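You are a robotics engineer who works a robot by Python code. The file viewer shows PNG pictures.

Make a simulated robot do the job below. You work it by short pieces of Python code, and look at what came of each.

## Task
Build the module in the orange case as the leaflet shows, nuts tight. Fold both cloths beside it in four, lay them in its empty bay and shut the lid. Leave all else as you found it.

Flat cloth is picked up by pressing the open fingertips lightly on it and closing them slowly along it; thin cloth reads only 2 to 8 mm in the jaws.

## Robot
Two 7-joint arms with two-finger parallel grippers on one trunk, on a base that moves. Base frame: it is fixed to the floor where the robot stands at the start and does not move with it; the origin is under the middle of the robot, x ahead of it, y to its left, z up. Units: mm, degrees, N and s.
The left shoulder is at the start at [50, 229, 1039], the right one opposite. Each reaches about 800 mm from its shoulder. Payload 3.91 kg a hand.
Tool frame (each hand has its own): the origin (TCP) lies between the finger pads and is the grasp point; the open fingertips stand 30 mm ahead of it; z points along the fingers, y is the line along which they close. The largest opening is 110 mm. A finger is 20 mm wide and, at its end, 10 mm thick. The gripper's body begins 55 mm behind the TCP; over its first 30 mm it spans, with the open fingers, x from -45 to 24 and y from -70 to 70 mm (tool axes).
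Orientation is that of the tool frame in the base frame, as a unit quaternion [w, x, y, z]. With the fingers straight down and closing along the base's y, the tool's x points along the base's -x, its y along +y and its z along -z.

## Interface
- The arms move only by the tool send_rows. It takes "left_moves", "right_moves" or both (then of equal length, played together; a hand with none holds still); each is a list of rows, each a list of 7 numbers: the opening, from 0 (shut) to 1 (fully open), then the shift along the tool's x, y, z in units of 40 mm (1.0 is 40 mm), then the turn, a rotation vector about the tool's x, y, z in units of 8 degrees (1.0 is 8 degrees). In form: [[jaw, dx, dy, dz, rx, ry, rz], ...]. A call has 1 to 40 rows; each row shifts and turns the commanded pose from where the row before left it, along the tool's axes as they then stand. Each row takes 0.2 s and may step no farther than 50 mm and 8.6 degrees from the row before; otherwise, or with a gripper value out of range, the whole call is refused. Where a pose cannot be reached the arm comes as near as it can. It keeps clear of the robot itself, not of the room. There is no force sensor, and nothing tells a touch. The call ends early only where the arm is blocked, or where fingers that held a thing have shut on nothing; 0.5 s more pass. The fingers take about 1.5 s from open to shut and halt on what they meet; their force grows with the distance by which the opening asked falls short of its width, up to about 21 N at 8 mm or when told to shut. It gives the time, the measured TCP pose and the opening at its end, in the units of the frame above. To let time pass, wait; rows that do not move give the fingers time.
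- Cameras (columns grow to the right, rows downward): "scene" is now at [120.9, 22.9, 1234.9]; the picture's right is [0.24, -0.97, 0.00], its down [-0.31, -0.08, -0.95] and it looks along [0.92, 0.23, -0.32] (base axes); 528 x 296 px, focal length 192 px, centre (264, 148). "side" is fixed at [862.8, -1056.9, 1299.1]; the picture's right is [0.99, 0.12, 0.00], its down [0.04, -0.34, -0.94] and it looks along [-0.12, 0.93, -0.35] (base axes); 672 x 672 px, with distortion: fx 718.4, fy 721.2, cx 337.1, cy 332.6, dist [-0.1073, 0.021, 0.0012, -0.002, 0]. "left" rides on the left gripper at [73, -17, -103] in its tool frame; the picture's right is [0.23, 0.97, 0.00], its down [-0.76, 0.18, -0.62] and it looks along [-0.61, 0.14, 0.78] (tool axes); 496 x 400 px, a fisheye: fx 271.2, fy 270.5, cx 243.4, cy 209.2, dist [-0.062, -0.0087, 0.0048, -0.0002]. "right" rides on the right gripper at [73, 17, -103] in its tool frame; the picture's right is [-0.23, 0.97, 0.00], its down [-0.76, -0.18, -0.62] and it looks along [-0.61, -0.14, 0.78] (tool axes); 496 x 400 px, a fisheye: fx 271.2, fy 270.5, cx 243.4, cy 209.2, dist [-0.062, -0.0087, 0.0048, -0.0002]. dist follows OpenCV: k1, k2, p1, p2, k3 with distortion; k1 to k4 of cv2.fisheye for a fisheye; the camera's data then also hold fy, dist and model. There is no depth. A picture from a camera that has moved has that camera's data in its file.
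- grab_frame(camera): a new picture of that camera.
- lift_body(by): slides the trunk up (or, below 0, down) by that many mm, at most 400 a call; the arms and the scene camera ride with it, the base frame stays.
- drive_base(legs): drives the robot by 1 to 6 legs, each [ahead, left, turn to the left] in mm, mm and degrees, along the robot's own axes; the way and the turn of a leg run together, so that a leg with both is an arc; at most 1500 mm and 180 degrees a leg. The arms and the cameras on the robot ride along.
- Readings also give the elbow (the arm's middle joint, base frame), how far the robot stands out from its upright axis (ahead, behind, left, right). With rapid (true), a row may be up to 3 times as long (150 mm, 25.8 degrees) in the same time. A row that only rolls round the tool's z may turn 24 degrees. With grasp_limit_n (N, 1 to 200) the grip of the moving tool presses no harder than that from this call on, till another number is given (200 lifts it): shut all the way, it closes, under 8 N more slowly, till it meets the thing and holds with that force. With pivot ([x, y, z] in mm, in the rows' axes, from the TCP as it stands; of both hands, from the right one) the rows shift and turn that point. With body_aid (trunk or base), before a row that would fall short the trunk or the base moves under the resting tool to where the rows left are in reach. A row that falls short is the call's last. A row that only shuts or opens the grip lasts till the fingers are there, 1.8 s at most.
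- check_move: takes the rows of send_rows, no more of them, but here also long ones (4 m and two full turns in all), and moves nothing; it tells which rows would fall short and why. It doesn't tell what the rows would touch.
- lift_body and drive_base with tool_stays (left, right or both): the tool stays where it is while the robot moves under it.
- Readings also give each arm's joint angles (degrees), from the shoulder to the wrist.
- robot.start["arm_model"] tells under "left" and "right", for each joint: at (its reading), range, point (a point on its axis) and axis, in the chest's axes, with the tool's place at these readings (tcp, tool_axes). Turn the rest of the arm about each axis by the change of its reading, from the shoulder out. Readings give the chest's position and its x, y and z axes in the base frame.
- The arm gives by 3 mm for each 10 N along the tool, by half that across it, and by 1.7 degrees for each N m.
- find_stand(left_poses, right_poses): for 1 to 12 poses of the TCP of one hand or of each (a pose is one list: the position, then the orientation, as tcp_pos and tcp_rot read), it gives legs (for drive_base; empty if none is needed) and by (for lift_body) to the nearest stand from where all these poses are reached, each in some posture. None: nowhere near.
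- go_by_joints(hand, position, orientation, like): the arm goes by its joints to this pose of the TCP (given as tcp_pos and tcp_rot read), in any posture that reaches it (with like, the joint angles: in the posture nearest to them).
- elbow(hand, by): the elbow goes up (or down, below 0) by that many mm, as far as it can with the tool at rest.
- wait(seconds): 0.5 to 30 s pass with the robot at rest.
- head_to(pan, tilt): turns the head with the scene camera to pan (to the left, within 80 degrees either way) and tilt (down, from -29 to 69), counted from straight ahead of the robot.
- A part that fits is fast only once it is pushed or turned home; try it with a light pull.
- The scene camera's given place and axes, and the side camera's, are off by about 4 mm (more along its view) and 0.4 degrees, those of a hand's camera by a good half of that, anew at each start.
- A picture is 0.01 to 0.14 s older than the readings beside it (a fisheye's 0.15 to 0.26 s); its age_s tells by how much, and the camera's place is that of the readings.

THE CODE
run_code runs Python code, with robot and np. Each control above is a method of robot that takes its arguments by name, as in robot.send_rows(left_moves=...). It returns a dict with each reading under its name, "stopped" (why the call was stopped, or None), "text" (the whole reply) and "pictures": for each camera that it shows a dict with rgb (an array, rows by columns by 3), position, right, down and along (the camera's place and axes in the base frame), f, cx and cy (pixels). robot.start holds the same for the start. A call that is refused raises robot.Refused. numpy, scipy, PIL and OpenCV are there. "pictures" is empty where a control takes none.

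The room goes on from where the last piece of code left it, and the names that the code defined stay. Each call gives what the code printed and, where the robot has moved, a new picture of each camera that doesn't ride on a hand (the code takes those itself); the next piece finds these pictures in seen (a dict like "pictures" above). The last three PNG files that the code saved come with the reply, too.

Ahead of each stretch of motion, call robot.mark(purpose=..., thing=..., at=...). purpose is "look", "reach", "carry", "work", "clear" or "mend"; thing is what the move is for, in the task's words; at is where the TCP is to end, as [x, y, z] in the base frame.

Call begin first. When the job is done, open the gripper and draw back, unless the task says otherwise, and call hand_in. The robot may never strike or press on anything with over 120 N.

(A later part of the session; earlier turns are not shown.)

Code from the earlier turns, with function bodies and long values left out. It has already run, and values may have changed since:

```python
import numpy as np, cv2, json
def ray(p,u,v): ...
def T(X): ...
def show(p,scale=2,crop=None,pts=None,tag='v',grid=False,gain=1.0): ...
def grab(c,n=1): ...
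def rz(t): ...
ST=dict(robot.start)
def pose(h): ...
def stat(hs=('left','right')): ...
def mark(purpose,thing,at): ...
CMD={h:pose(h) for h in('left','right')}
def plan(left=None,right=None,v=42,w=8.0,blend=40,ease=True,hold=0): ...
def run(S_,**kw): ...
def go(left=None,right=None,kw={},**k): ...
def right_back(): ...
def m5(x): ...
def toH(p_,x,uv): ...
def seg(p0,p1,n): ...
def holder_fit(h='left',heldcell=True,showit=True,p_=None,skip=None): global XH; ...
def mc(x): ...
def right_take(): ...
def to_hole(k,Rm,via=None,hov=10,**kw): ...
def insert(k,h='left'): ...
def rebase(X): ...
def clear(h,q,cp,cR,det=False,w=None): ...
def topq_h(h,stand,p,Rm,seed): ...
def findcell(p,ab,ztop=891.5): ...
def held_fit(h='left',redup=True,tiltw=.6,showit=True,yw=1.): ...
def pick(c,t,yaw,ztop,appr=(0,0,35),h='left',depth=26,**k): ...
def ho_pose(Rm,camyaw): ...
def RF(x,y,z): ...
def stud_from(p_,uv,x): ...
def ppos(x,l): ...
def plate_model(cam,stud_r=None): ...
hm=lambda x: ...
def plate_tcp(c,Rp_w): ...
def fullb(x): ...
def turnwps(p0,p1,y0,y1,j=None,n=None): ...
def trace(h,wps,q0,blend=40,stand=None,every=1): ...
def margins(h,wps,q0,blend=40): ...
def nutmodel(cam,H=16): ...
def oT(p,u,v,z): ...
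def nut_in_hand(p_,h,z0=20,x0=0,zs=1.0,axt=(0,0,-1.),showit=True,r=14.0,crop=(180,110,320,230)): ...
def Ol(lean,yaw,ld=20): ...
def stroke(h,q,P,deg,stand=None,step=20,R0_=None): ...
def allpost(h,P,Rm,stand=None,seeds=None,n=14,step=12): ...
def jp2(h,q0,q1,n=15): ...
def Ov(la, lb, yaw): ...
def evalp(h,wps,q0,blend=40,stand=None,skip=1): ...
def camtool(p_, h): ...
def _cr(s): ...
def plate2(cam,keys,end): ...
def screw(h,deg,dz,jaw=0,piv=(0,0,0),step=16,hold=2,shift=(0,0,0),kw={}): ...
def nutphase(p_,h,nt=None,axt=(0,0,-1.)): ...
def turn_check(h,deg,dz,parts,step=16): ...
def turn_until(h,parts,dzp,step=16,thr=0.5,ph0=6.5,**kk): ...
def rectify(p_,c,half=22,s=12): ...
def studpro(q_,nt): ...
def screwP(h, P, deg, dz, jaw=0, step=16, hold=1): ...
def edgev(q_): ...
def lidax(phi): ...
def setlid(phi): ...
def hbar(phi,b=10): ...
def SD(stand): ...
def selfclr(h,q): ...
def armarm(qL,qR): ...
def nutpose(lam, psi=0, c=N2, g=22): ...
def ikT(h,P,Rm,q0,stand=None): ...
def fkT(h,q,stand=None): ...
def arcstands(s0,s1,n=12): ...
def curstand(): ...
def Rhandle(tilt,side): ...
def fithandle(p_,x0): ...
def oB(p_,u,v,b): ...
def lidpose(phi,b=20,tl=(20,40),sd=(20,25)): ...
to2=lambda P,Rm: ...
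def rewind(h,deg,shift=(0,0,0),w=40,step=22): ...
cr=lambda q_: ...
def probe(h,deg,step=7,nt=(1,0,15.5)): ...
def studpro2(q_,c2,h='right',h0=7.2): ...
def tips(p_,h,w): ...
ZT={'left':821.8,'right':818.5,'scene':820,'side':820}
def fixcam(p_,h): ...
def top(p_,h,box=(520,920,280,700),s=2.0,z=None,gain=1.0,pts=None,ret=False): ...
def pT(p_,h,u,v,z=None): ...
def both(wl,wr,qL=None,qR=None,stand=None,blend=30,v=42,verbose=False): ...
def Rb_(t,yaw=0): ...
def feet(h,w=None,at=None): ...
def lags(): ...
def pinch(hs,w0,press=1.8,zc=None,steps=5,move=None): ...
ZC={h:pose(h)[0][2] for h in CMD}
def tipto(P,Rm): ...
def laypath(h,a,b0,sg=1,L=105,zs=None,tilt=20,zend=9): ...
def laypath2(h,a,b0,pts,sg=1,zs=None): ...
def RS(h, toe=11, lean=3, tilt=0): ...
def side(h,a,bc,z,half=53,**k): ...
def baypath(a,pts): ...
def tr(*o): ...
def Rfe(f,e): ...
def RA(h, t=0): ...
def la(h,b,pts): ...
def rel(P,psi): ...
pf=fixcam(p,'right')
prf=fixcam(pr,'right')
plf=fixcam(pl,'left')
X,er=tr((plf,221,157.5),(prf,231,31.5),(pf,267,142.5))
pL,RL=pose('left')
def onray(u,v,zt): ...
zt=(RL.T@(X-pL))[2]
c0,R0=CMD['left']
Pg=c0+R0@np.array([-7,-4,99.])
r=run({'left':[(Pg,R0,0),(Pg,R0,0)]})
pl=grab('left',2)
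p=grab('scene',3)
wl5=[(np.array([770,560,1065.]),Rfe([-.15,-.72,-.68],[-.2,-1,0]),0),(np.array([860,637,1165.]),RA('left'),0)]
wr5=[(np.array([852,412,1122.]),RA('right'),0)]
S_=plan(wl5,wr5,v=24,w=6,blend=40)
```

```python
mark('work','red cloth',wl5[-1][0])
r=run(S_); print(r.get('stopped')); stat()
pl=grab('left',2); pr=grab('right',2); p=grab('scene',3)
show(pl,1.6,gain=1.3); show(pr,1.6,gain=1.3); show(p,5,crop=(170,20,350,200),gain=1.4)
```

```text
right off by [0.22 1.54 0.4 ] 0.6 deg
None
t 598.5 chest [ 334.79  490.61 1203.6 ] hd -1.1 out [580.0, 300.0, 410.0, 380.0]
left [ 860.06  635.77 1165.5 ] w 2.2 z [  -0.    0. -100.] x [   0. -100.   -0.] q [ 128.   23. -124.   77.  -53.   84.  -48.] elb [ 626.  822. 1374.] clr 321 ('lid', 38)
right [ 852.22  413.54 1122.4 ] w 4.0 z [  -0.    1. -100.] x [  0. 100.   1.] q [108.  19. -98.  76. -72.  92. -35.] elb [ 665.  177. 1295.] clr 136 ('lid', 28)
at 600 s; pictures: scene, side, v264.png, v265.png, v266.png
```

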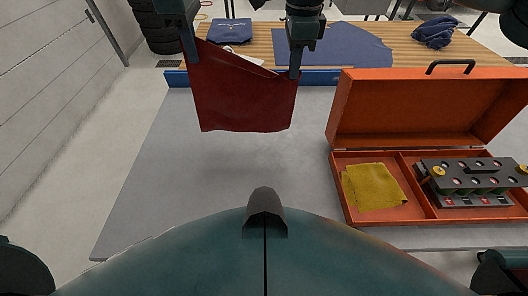

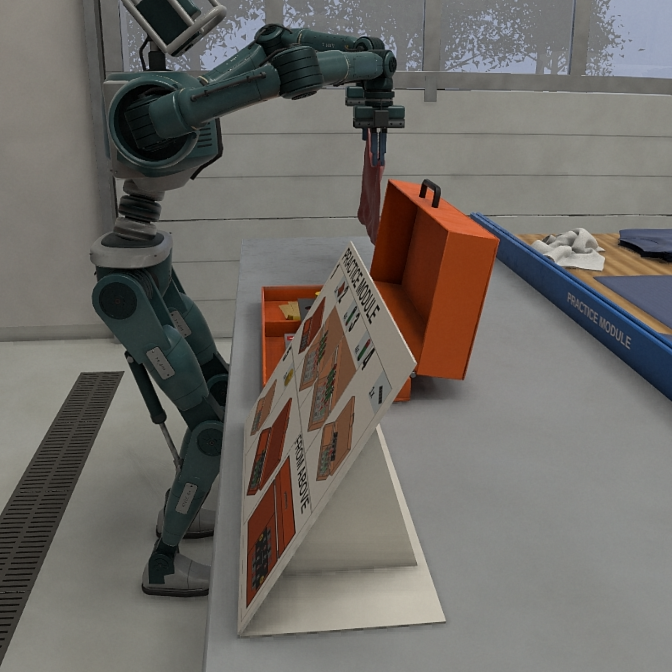

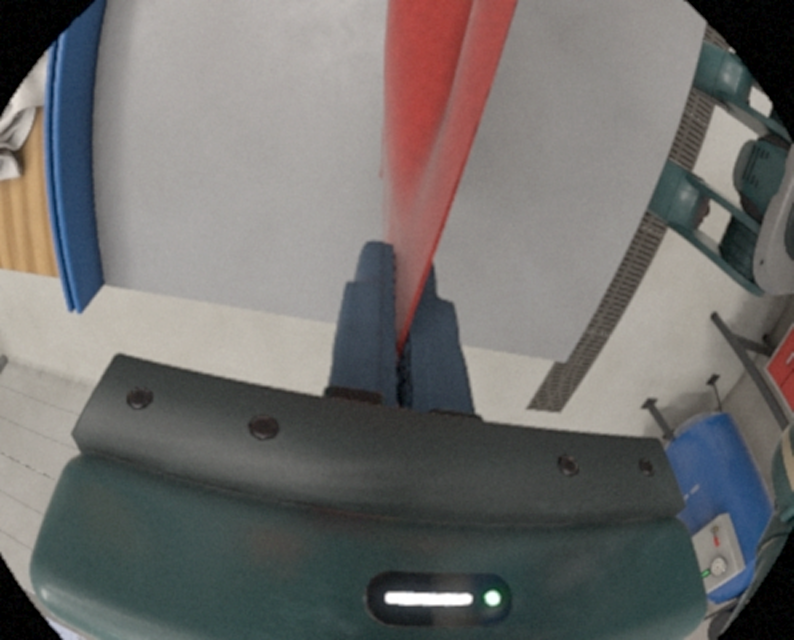

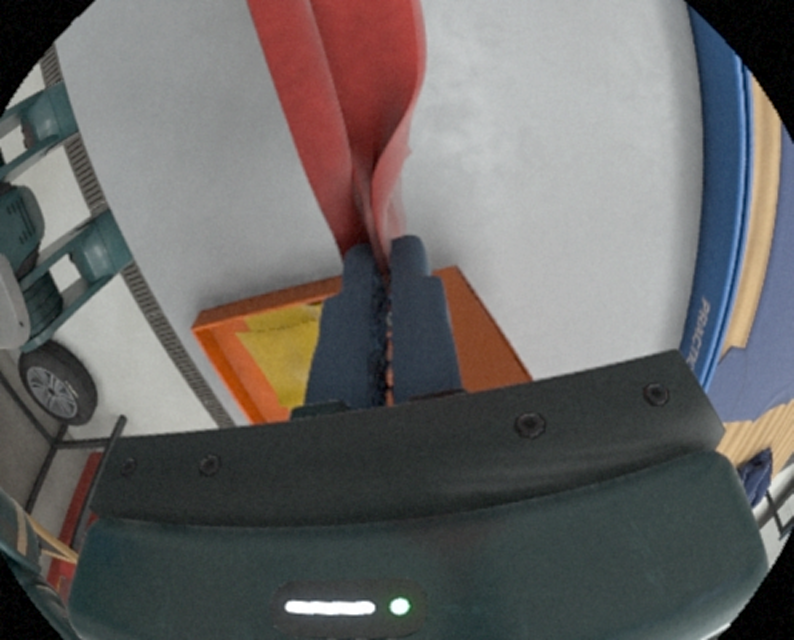

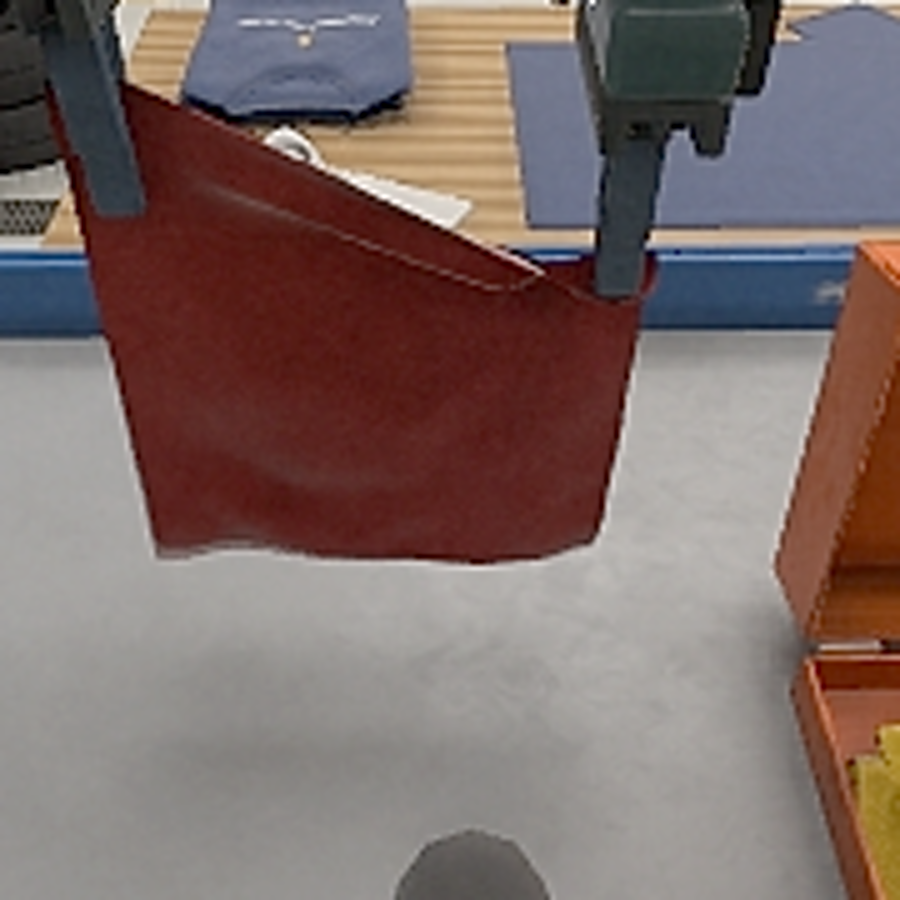

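```python
p=grab('scene',3); pf=fixcam(p,'right'); ps_=grab('side',3)
def onA(p_,u,v,a):
    o,d=ray(p_,u,v); o2=T(o); d2=T(o+d)-o2; return (o2+d2*(a-o2[0])/d2[0]).round()
for nm,uv in dict(bl=(201.5,131),br=(289.5,128.5),bm=(265,132.5),tl=(179.5,37),ltip=(193.5,63),rtip=(294,79.5)).items(): print(nm,onA(pf,*uv,850))
show(ps_,4,crop=(320,100,420,260),grid=20,gain=1.4); print(ZT,ZC,lags())
```

```text
bl [850. 674. 915.]
br [850. 405. 922.]
bm [850. 480. 905.]
tl [ 850.  649. 1183.]
ltip [ 850.  636. 1130.]
rtip [ 850.  412. 1088.]
{'left': 823.0, 'right': 819.7, 'scene': 820, 'side': 820} {'left': np.float64(855.3), 'right': np.float64(851.8)} {'left': array([ 0.8, -1.6,  1. ]), 'right': array([0.2, 1.6, 0.5])}
at 600 s; pictures: v267.png
```

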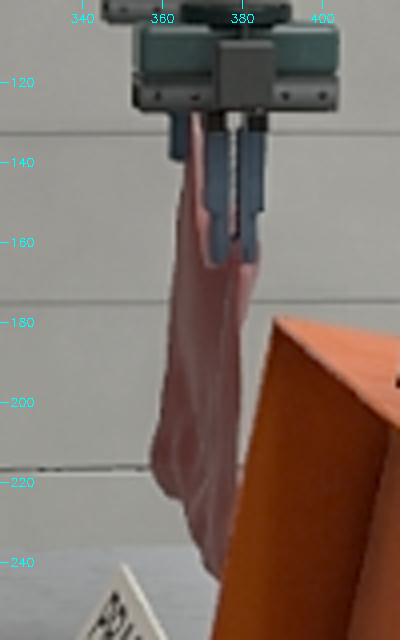

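```python
wl6=la('left',633,((892,1070,0),(815,1038,1),(708,955,5),(622,833,7)))
wr6=la('right',416,((884,1027,0),(823,998,3),(736,925,9),(658,829,14)))
qL,qR=both(wl6,wr6)
S_=plan(wl6,wr6,v=26,blend=25)
print([round(float(np.linalg.norm((l[0]+l[1][:,2]*30)-(r_[0]+r_[1][:,2]*30)))) for l,r_ in zip(S_['left'],S_['right'])])
print(np.array([np.r_[(l[0]+l[1][:,2]*30)[[0,2]],(r_[0]+r_[1][:,2]*30)[[0,2]]] for l,r_ in zip(S_['left'],S_['right'])]).round())
wl7=[(tipto([598,636,840],RA('left',0)),RA('left',0),40),(np.array([640,650,930.]),RA('left'),84),(np.array([710,655,945.]),RA('left'),84)]
wr7=[(tipto([622,416,835],RA('right',6)),RA('right',6),70),(np.array([650,418,925.]),RA('right'),84),(np.array([710,420,942.]),RA('right'),84)]
both(wl7,wr7,qL,qR)
```

```text
left [ 105.   25. -145.  135. -127.   50.   31.] {'e': 0.0, 'lim': 2.0, 'clr': (89, 'table', 22), 'self': 86.0}
   right [  87.   22. -122.  125. -128.   70.   24.] {'e': 0.0, 'lim': 19.0, 'clr': (77, 'table', 22), 'self': 90.0}
   arms 24 rows 12
[228, 225, 221, 220, 220, 221, 220, 220, 220, 221, 221, 221, 220, 220, 220, 220, 220, 220]
[[ 866. 1123.  857. 1082.]
 [ 877. 1100.  867. 1062.]
 [ 884. 1076.  876. 1042.]
 [ 867. 1060.  870. 1022.]
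 [ 843. 1050.  851. 1012.]
 [ 820. 1039.  832. 1002.]
 [ 799. 1025.  814.  990.]
 [ 779. 1010.  797.  976.]
 [ 759.  994.  781.  962.]
 [ 739.  979.  764.  948.]
 [ 719.  963.  747.  934.]
 [ 701.  945.  732.  919.]
 [ 686.  924.  718.  903.]
 [ 671.  903.  704.  886.]
 [ 657.  882.  690.  869.]
 [ 642.  861.  677.  852.]
 [ 627.  840.  663.  835.]
 [ 622.  833.  658.  829.]]
   left [ 121.   32. -142.  121.  -81.   49.  -16.] {'e': 0.0, 'lim': 2.0, 'clr': (96, 'table', 22), 'self': 84.0}
   right [  96.   25. -111.  112.  -91.   71.   -5.] {'e': 0.0, 'lim': 17.0, 'clr': (83, 'table', 22), 'self': 87.0}
   arms 28 rows 6
at 600 s; pictures: none, as the robot has not moved
```

```python
mark('work','red cloth',wl6[-1][0])
r=run(S_); print(r.get('stopped')); stat(); print(lags())
pl=grab('left',2); pr=grab('right',2); p=grab('scene',3)
show(pl,1.6,gain=1.3); show(pr,1.6,gain=1.3); top(p,'right',box=(520,920,330,730),s=2.2)
```

```text
left off by [ 0.47 -0.98  1.22] 0.2 deg
None
t 604.4 chest [ 334.84  490.39 1202.1 ] hd -1.1 out [410.0, 300.0, 480.0, 400.0]
left [618.81 632.02 864.  ] w 2.2 z [ 12.  -0. -99.] x [   0. -100.    0.] q [  89.   39. -126.  135. -126.   67.   16.] elb [ 642.  898. 1185.] clr 90 ('table', 22)
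right [649.94 416.67 858.6 ] w 4.0 z [ 24.  -0. -97.] x [  0. 100.  -0.] q [  87.   22. -122.  125. -127.   70.   24.] elb [ 673.  157. 1177.] clr 78 ('table', 26)
{'left': array([ 1.2, -1.4,  1.7]), 'right': array([-0.8,  0.8,  0.6])}
at 604 s; pictures: scene, side, v268.png, v269.png, v270.png
```

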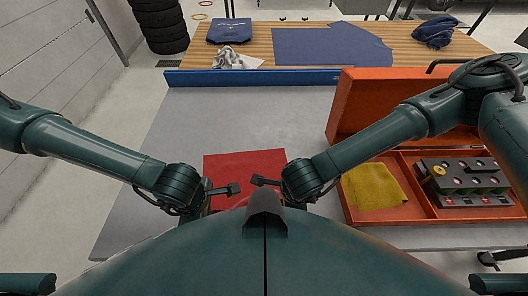

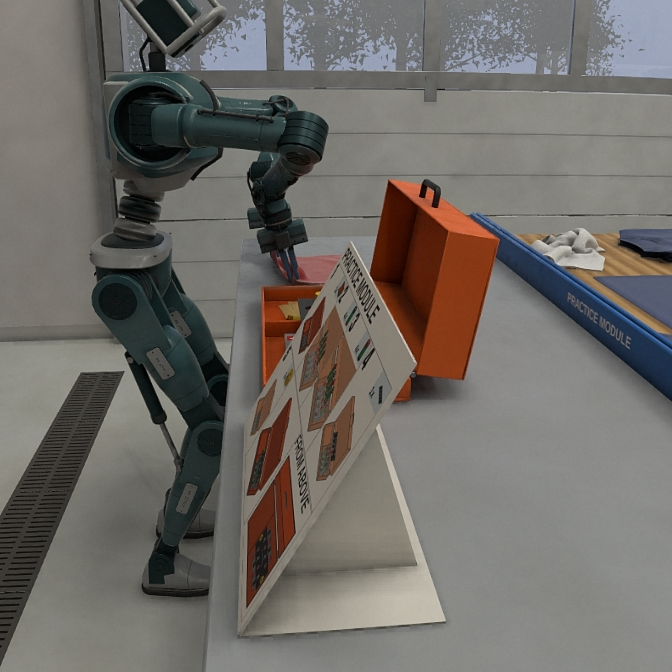

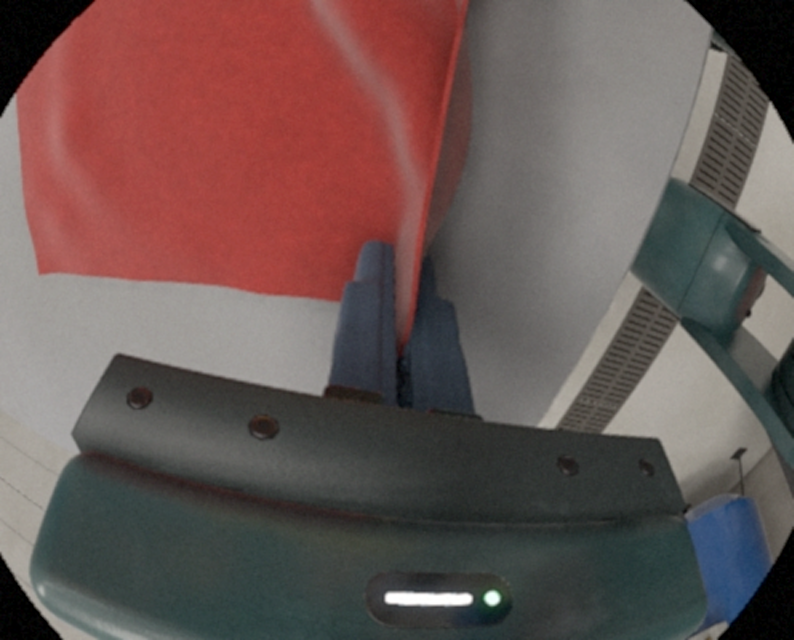

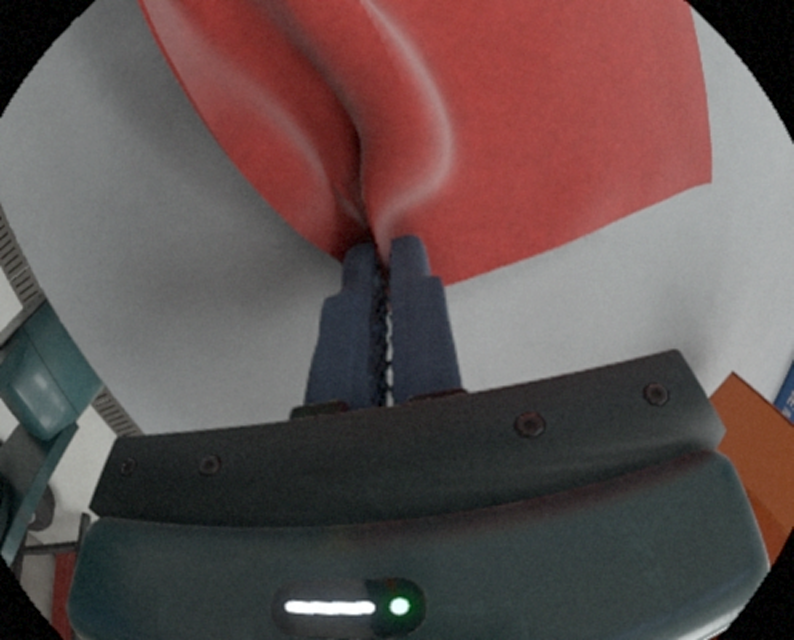

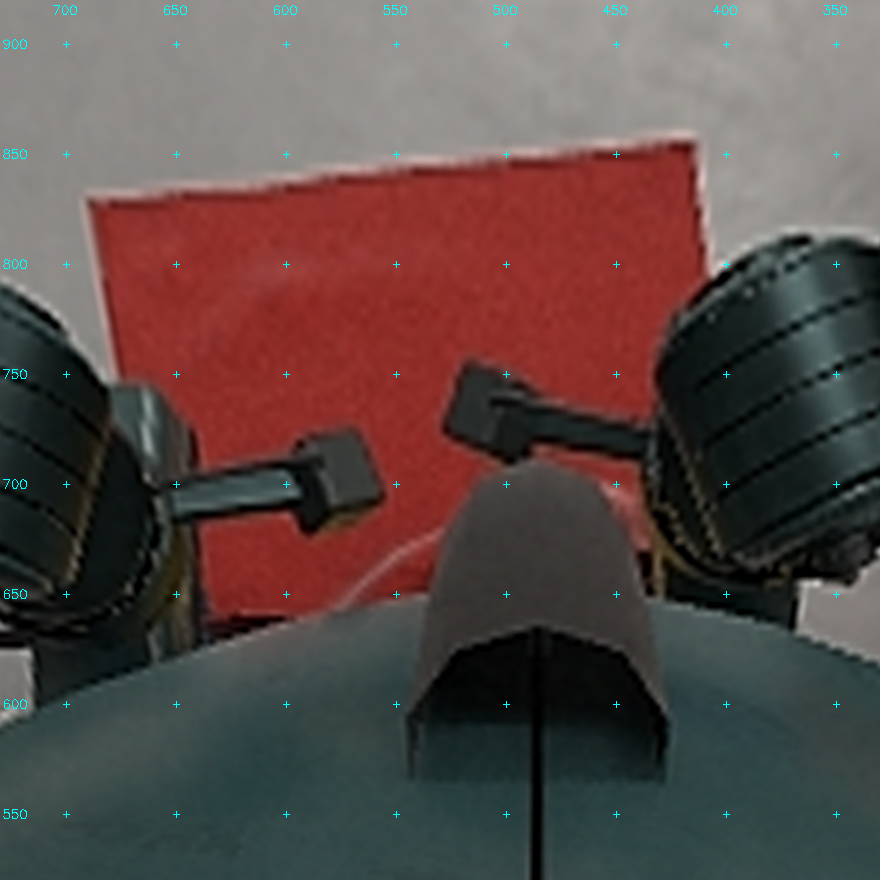

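```python
def RAy(h,t=0,yaw=0): return rz(np.radians(yaw))@RA(h,t)
wl7=[(tipto([602,634,839],RA('left',1)),RA('left',1),36),(np.array([630,646,915.]),RA('left'),70),(np.array([703,654,935.]),RAy('left',0,6),84)]
wr7=[(tipto([625,416,833],RA('right',3)),RA('right',3),64),(np.array([645,418,912.]),RA('right'),80),(np.array([716,422,932.]),RAy('right',0,6),84)]
both(wl7,wr7)
mark('clear','red cloth',wl7[0][0])
r=run({'left':[(CMD['left'][0]+[-3,0,0],CMD['left'][1],16),(CMD['left'][0]+[-7,0,1],CMD['left'][1],30)],'right':[(CMD['right'][0]+[-4,0,1],RA('right',11),18),(CMD['right'][0]+[-9,0,2],RA('right',8),36)]}); print(r.get('stopped'),ST['left_width'],ST['right_width'])
mark('reach','red cloth',wl7[-1][0])
r=go(left=wl7,right=wr7,v=24,blend=15); print(r.get('stopped')); stat(); print(lags())
pl=grab('left',3); pr=grab('right',3); p=grab('scene',3); Hr5=(p,pr,pl)
top(pl,'left',box=(530,890,480,720),s=2.4); top(pr,'right',box=(530,890,360,600),s=2.4); top(p,'right',box=(520,920,330,730),s=2.0)
```

```text
left [ 101.   45. -119.  122.  -94.   68.   -7.] {'e': 0.0, 'lim': 8.0, 'clr': (96, 'table', 22), 'self': 84.0}
   right [  96.   24. -112.  110.  -91.   70.  -12.] {'e': 0.0, 'lim': 19.0, 'clr': (83, 'table', 26), 'self': 92.0}
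   arms 28 rows 6
None 30.1 35.8
None
t 607.6 chest [ 334.85  490.9  1202.3 ] hd -1.1 out [440.0, 300.0, 500.0, 410.0]
left [703.72 653.03 935.6 ] w 83.0 z [  -0.    0. -100.] x [ 10. -99.  -0.] q [ 101.   44. -119.  122.  -94.   68.   -7.] elb [ 623.  919. 1238.] clr 168 ('table', 24)
right [715.66 422.13 931.6 ] w 84.1 z [  -0.    0. -100.] x [-10.  99.   0.] q [  96.   25. -112.  110.  -92.   70.  -12.] elb [ 668.  143. 1224.] clr 137 ('lid', 28)
{'left': array([ 1.5, -1.3,  1.1]), 'right': array([-0.3,  0.2, -0.3])}
at 608 s; pictures: scene, side, v271.png, v272.png, v273.png
```

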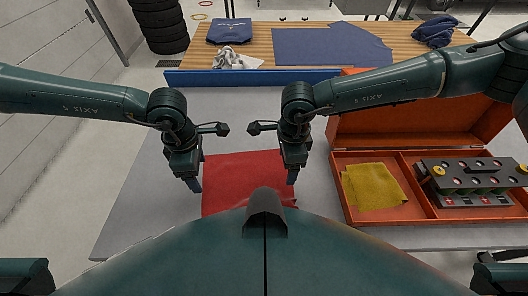

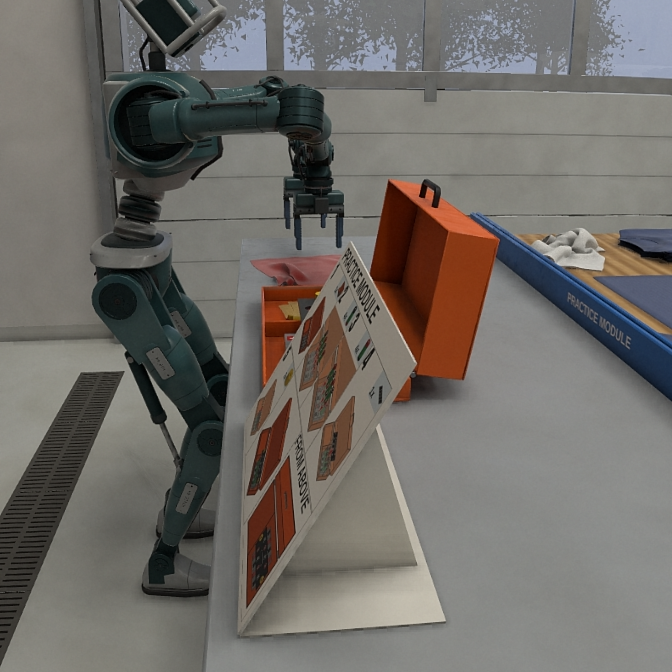

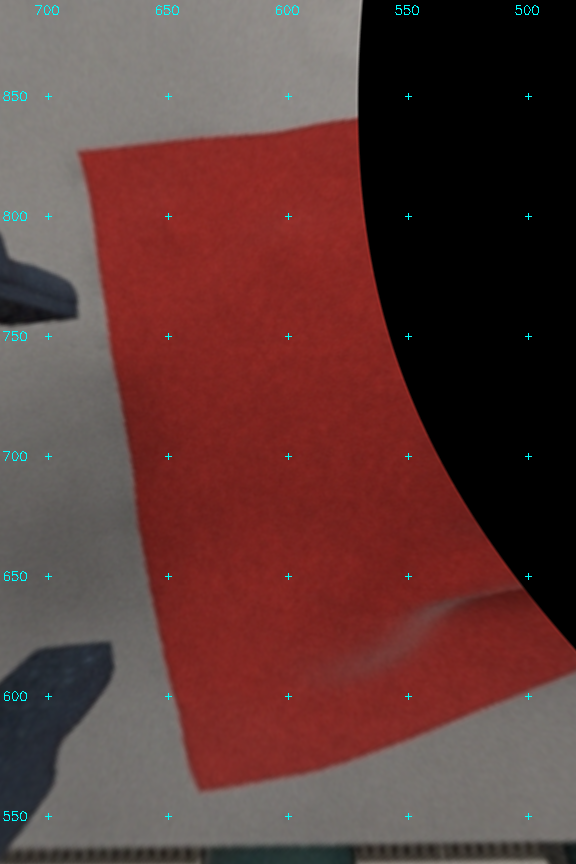

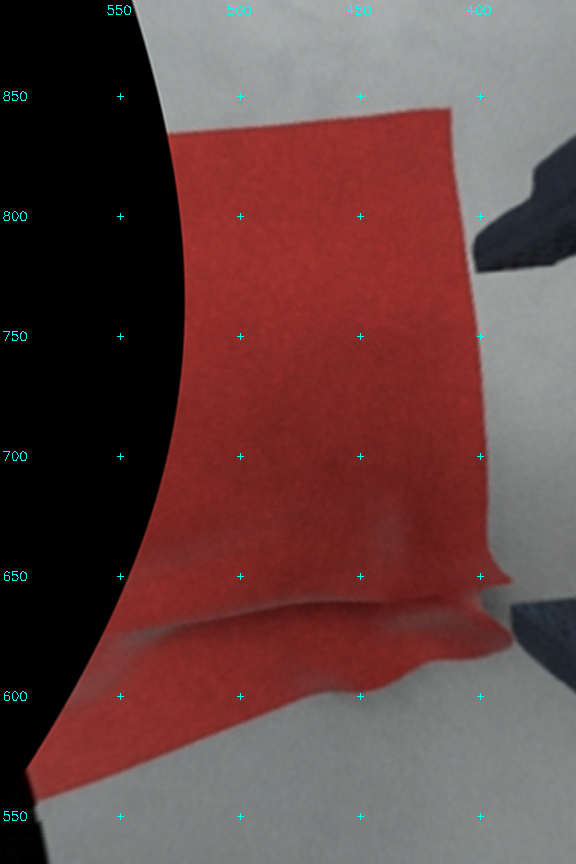

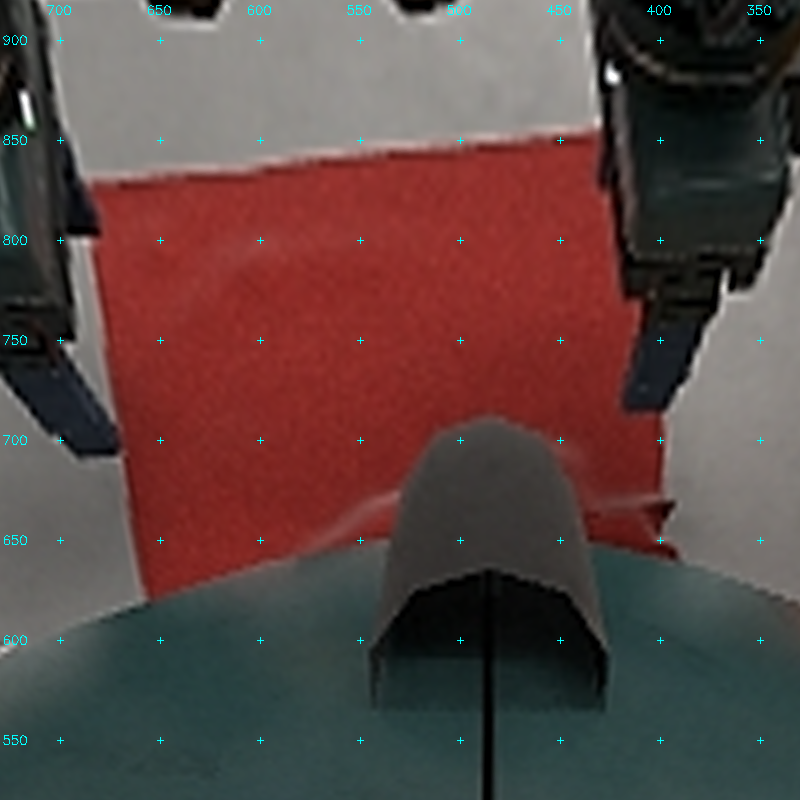

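```python
base={h:pose(h)[0]-CMD[h][0] for h in CMD}
Pm={'left':np.array([698,641,ZC['left']-1.0]),'right':np.array([709,420,ZC['right']-0.6])}; Rm_={'left':RAy('left',0,9),'right':RAy('right',0,6)}
w={h:[(Pm[h]+[0,0,25],Rm_[h],78),(Pm[h],Rm_[h],78)] for h in Pm}; both(w['left'],w['right'])
mark('reach','red cloth',Pm['right'])
r=go(**w,v=20,blend=10); lg={h:(pose(h)[0]-CMD[h][0]-base[h]) for h in CMD}; print(r.get('stopped'),lg)
pl=grab('left',2); pr=grab('right',2); show(pl,1.6,gain=1.3); show(pr,1.6,gain=1.3)
```

```text
left [  91.   39. -123.  116. -105.   61.    1.] {'e': 0.0, 'lim': 23.0, 'clr': (87, 'table', 22), 'self': 171.0}
   right [  87.   22. -118.  106. -101.   63.  -10.] {'e': 0.0, 'lim': 29.0, 'clr': (84, 'table', 22), 'self': 141.0}
   arms 32 rows 4
None {'left': array([-0.3 ,  0.87,  0.  ]), 'right': array([ 0.06, -0.12,  0.4 ])}
at 609 s; pictures: scene, side, v274.png, v275.png
```

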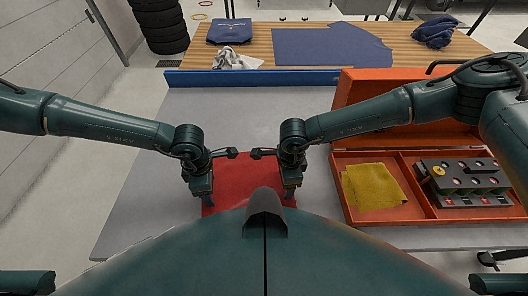

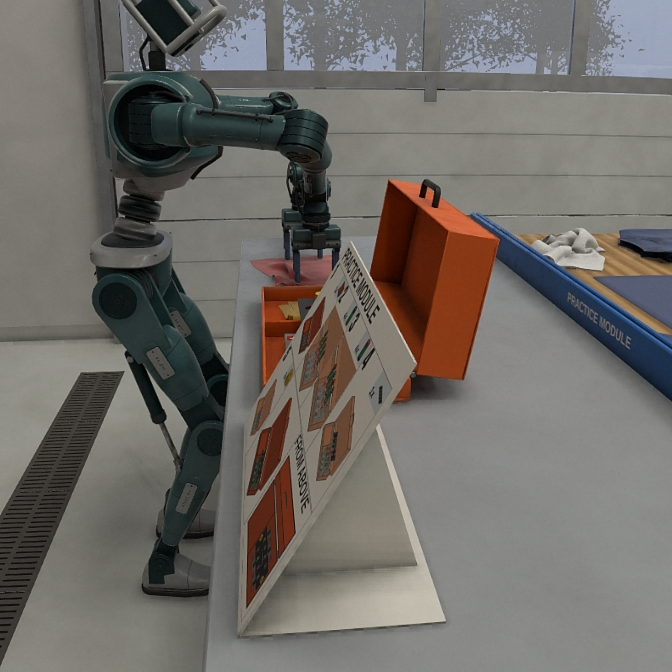

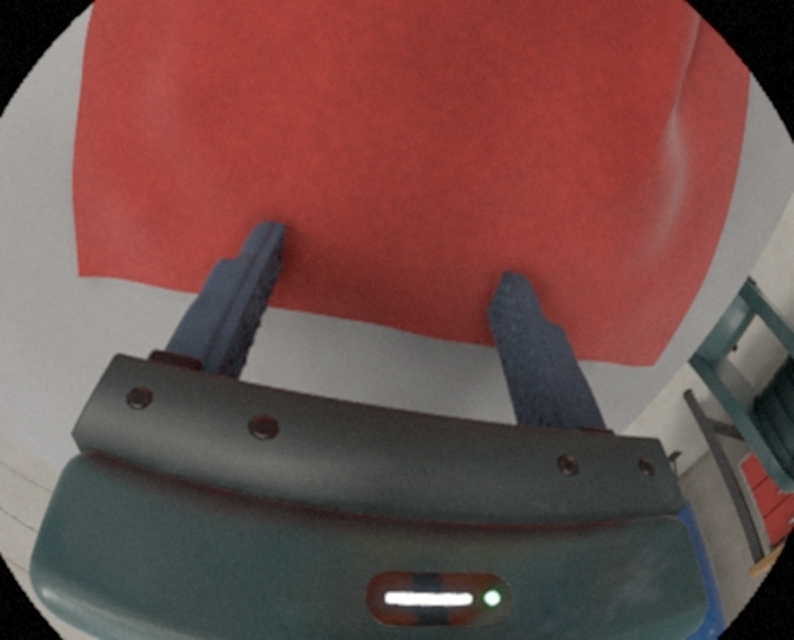

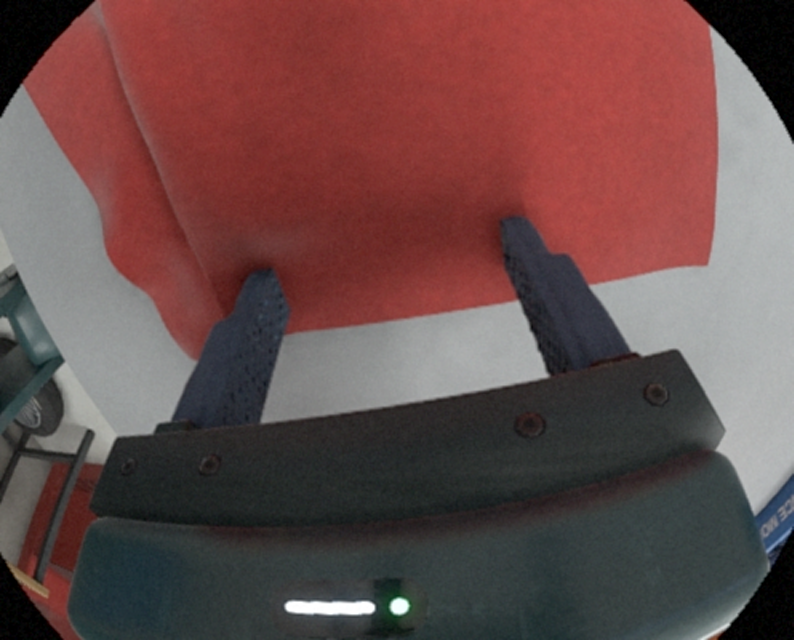

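```python
mark('work','red cloth',Pm['right'])
Pz={'left':Pm['left']-[0,0,2.6],'right':Pm['right']-[0,0,1.9]}
r=run({h:[(Pz[h],Rm_[h],78)] for h in Pz}); lg={h:(pose(h)[0]-CMD[h][0]-base[h])[2] for h in CMD}; print(lg)
if min(lg.values())>0.8:
    for h in Pz: Pz[h]=Pz[h]+[0,0,lg[h]-2.0]
    r=run({h:[(Pz[h],Rm_[h],w) for w in list(np.arange(72,11,-6))+[6,0,0]] for h in Pz})
    print(r.get('stopped'),ST['left_width'],ST['right_width'],{h:(pose(h)[0]-CMD[h][0]-base[h]) for h in CMD})
    pl=grab('left',2); pr=grab('right',2); show(pl,1.6,gain=1.3); show(pr,1.6,gain=1.3)
```

```text
left off by [ 0.6  -0.24  2.4 ] 0.3 deg
right off by [-0.28  0.01  1.5 ] 0.6 deg
{'left': np.float64(1.8000000000000682), 'right': np.float64(1.8999999999999773)}
left off by [ 0.64 -0.97  2.4 ] 0.2 deg
None 2.9 3.6 {'left': array([-0.09,  0.  ,  1.8 ]), 'right': array([0.25, 0.24, 1.8 ])}
at 616 s; pictures: scene, side, v276.png, v277.png
```

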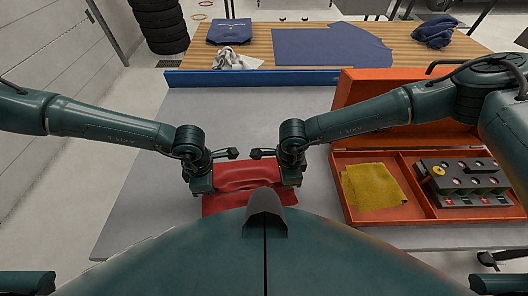

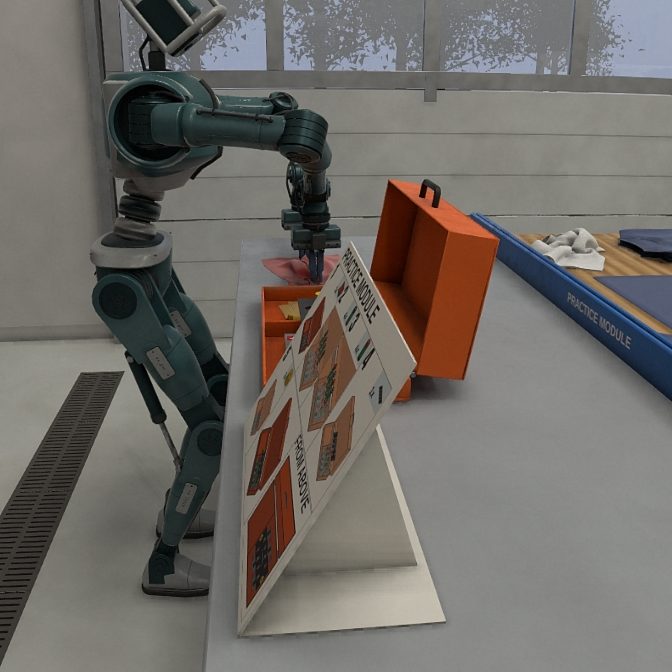

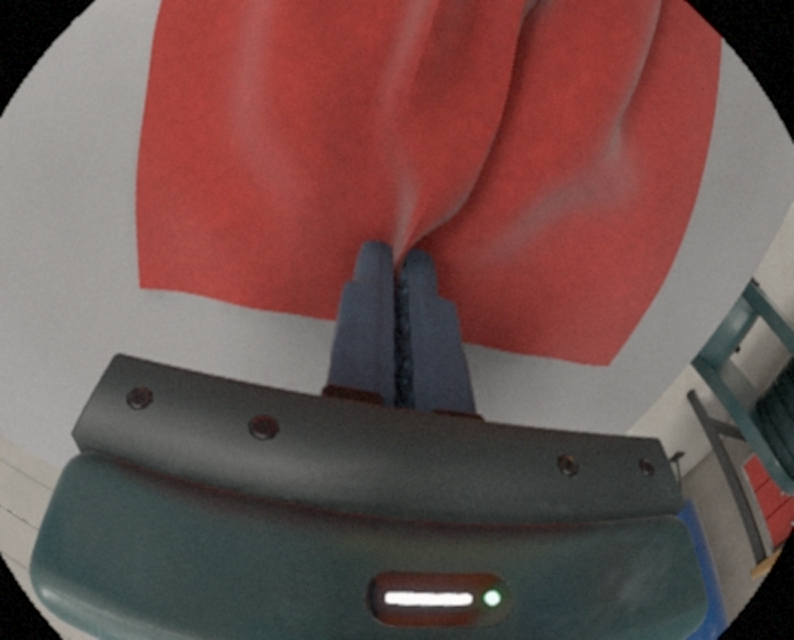

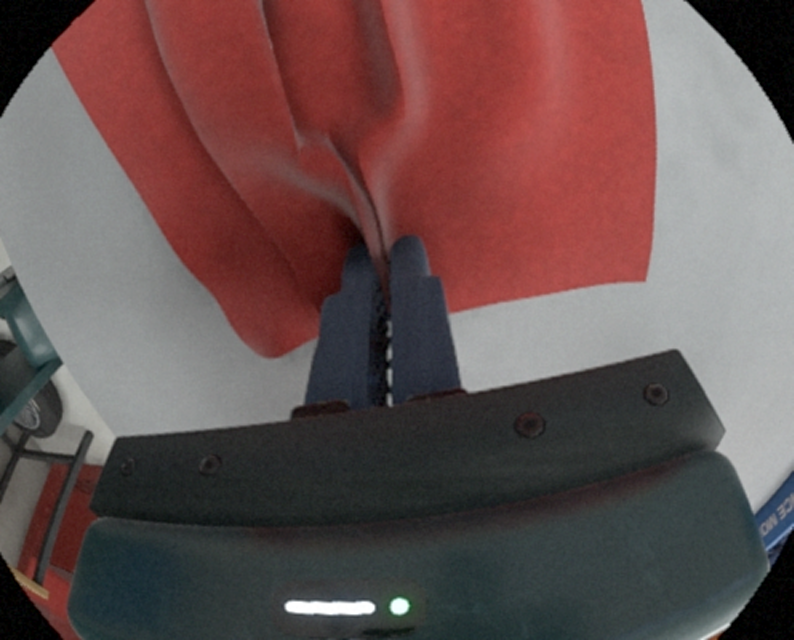

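```python
wl8=[(np.array([712,641,905.]),RAy('left',0,7),0),(np.array([826,641,1008.]),RA('left'),0)]
wr8=[(np.array([719,420,902.]),RAy('right',0,5),0),(np.array([815,419,1005.]),RA('right'),0)]
both(wl8,wr8)
mark('work','red cloth',wr8[-1][0])
r=go(left=wl8,right=wr8,v=24,blend=30); print(r.get('stopped'),ST['left_width'],ST['right_width'],{h:(pose(h)[0]-CMD[h][0]-base[h]) for h in CMD})
pl=grab('left',2); pr=grab('right',2); p=grab('scene',3); ps_=grab('side',2)
show(np.hstack([pl['rgb'],pr['rgb']]),1.3,gain=1.3); show(p,5,crop=(170,70,350,200),gain=1.5,grid=20); show(ps_,4,crop=(290,160,400,290),gain=1.3)
```

```text
left [ 105.   35. -111.   94.  -79.   77.  -33.] {'e': 0.0, 'lim': 25.0, 'clr': (104, 'table', 26), 'self': 162.0}
   right [ 101.   21. -106.   89.  -80.   78.  -26.] {'e': 0.0, 'lim': 30.0, 'clr': (100, 'table', 20), 'self': 137.0}
   arms 30 rows 7
None 2.9 3.4 {'left': array([-0.33,  0.99,  0.2 ]), 'right': array([-0.11, -0.36,  0.5 ])}
at 619 s; pictures: scene, side, v278.png, v279.png, v280.png
```

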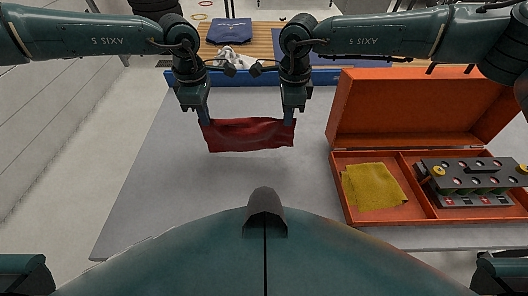

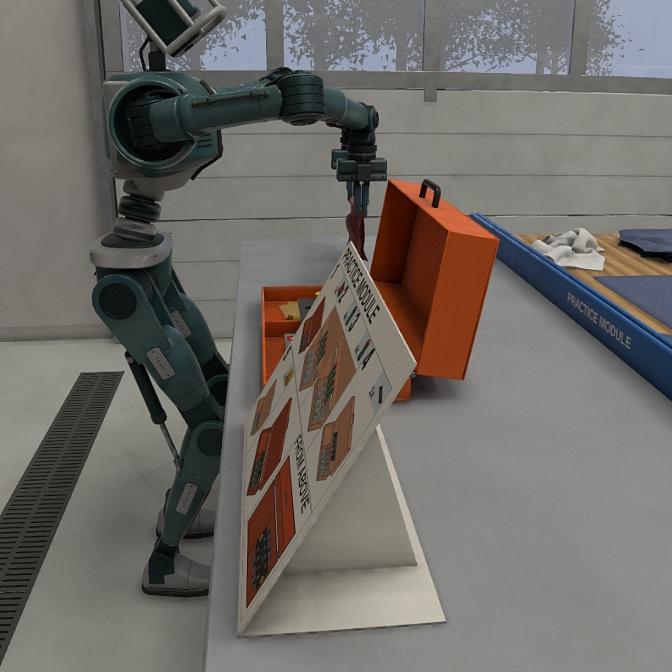

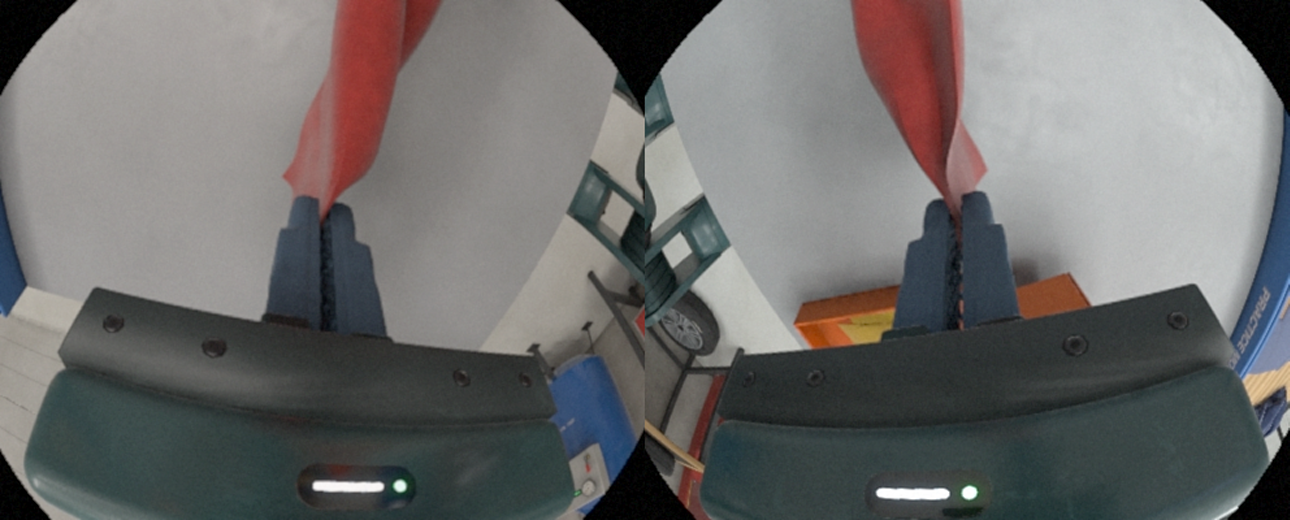

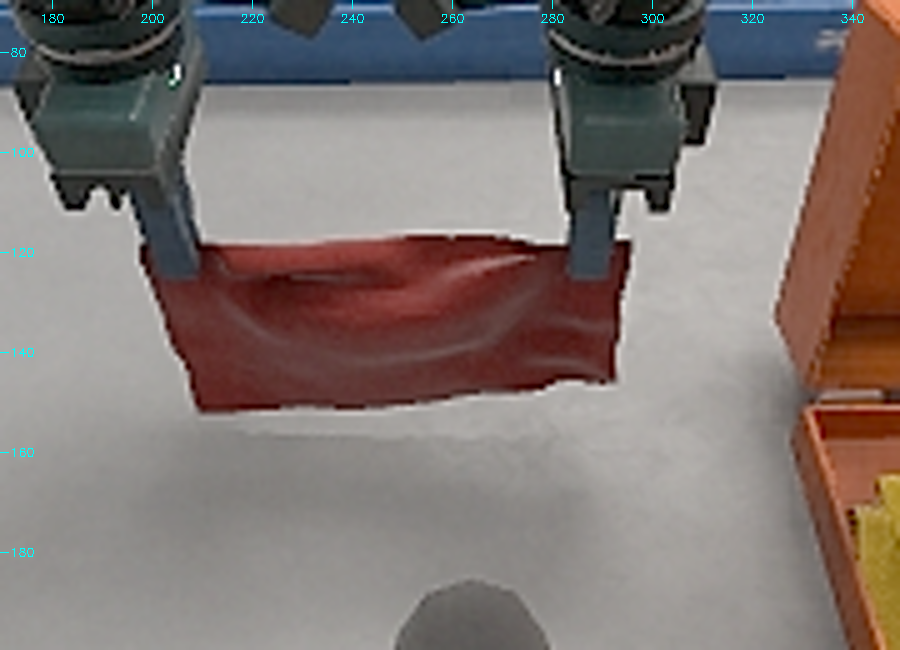

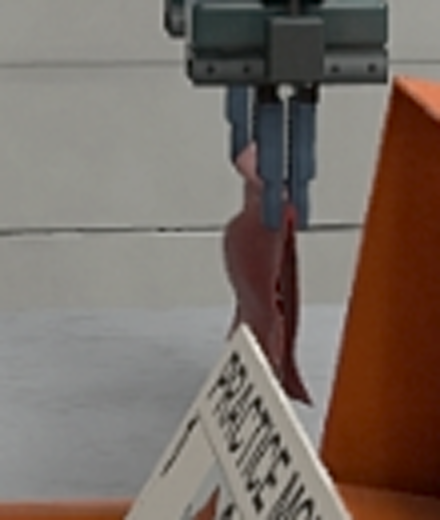

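```python
pts=((797,116,1),(742,92,5),(692,57,10),(652,9,14))
wl9=la('left',643,[(a+11,823+dz+1,t*.8) for a,dz,t in pts]); wr9=la('right',417,[(a,820+dz+1,t) for a,dz,t in pts])
both(wl9,wr9)
mark('work','red cloth',wr9[-1][0])
r=go(left=wl9,right=wr9,v=24,blend=20); print(r.get('stopped'),ST['left_width'],ST['right_width'],{h:(pose(h)[0]-CMD[h][0]-base[h]) for h in CMD})
pl=grab('left',2); pr=grab('right',2); p=grab('scene',3)
show(pl,1.6,gain=1.3); show(pr,1.6,gain=1.3); top(p,'right',box=(580,860,350,710),s=2.4)
```

```text
left [  90.   42. -127.  131. -128.   65.   12.] {'e': 0.0, 'lim': 13.0, 'clr': (84, 'table', 22), 'self': 109.0}
   right [  87.   21. -123.  126. -128.   70.   25.] {'e': 0.0, 'lim': 18.0, 'clr': (78, 'table', 22), 'self': 84.0}
   arms 33 rows 7
None 2.9 3.4 {'left': array([-0.8 ,  0.2 ,  0.17]), 'right': array([ 0.08, -0.15,  1.39])}
at 622 s; pictures: scene, side, v281.png, v282.png, v283.png
```

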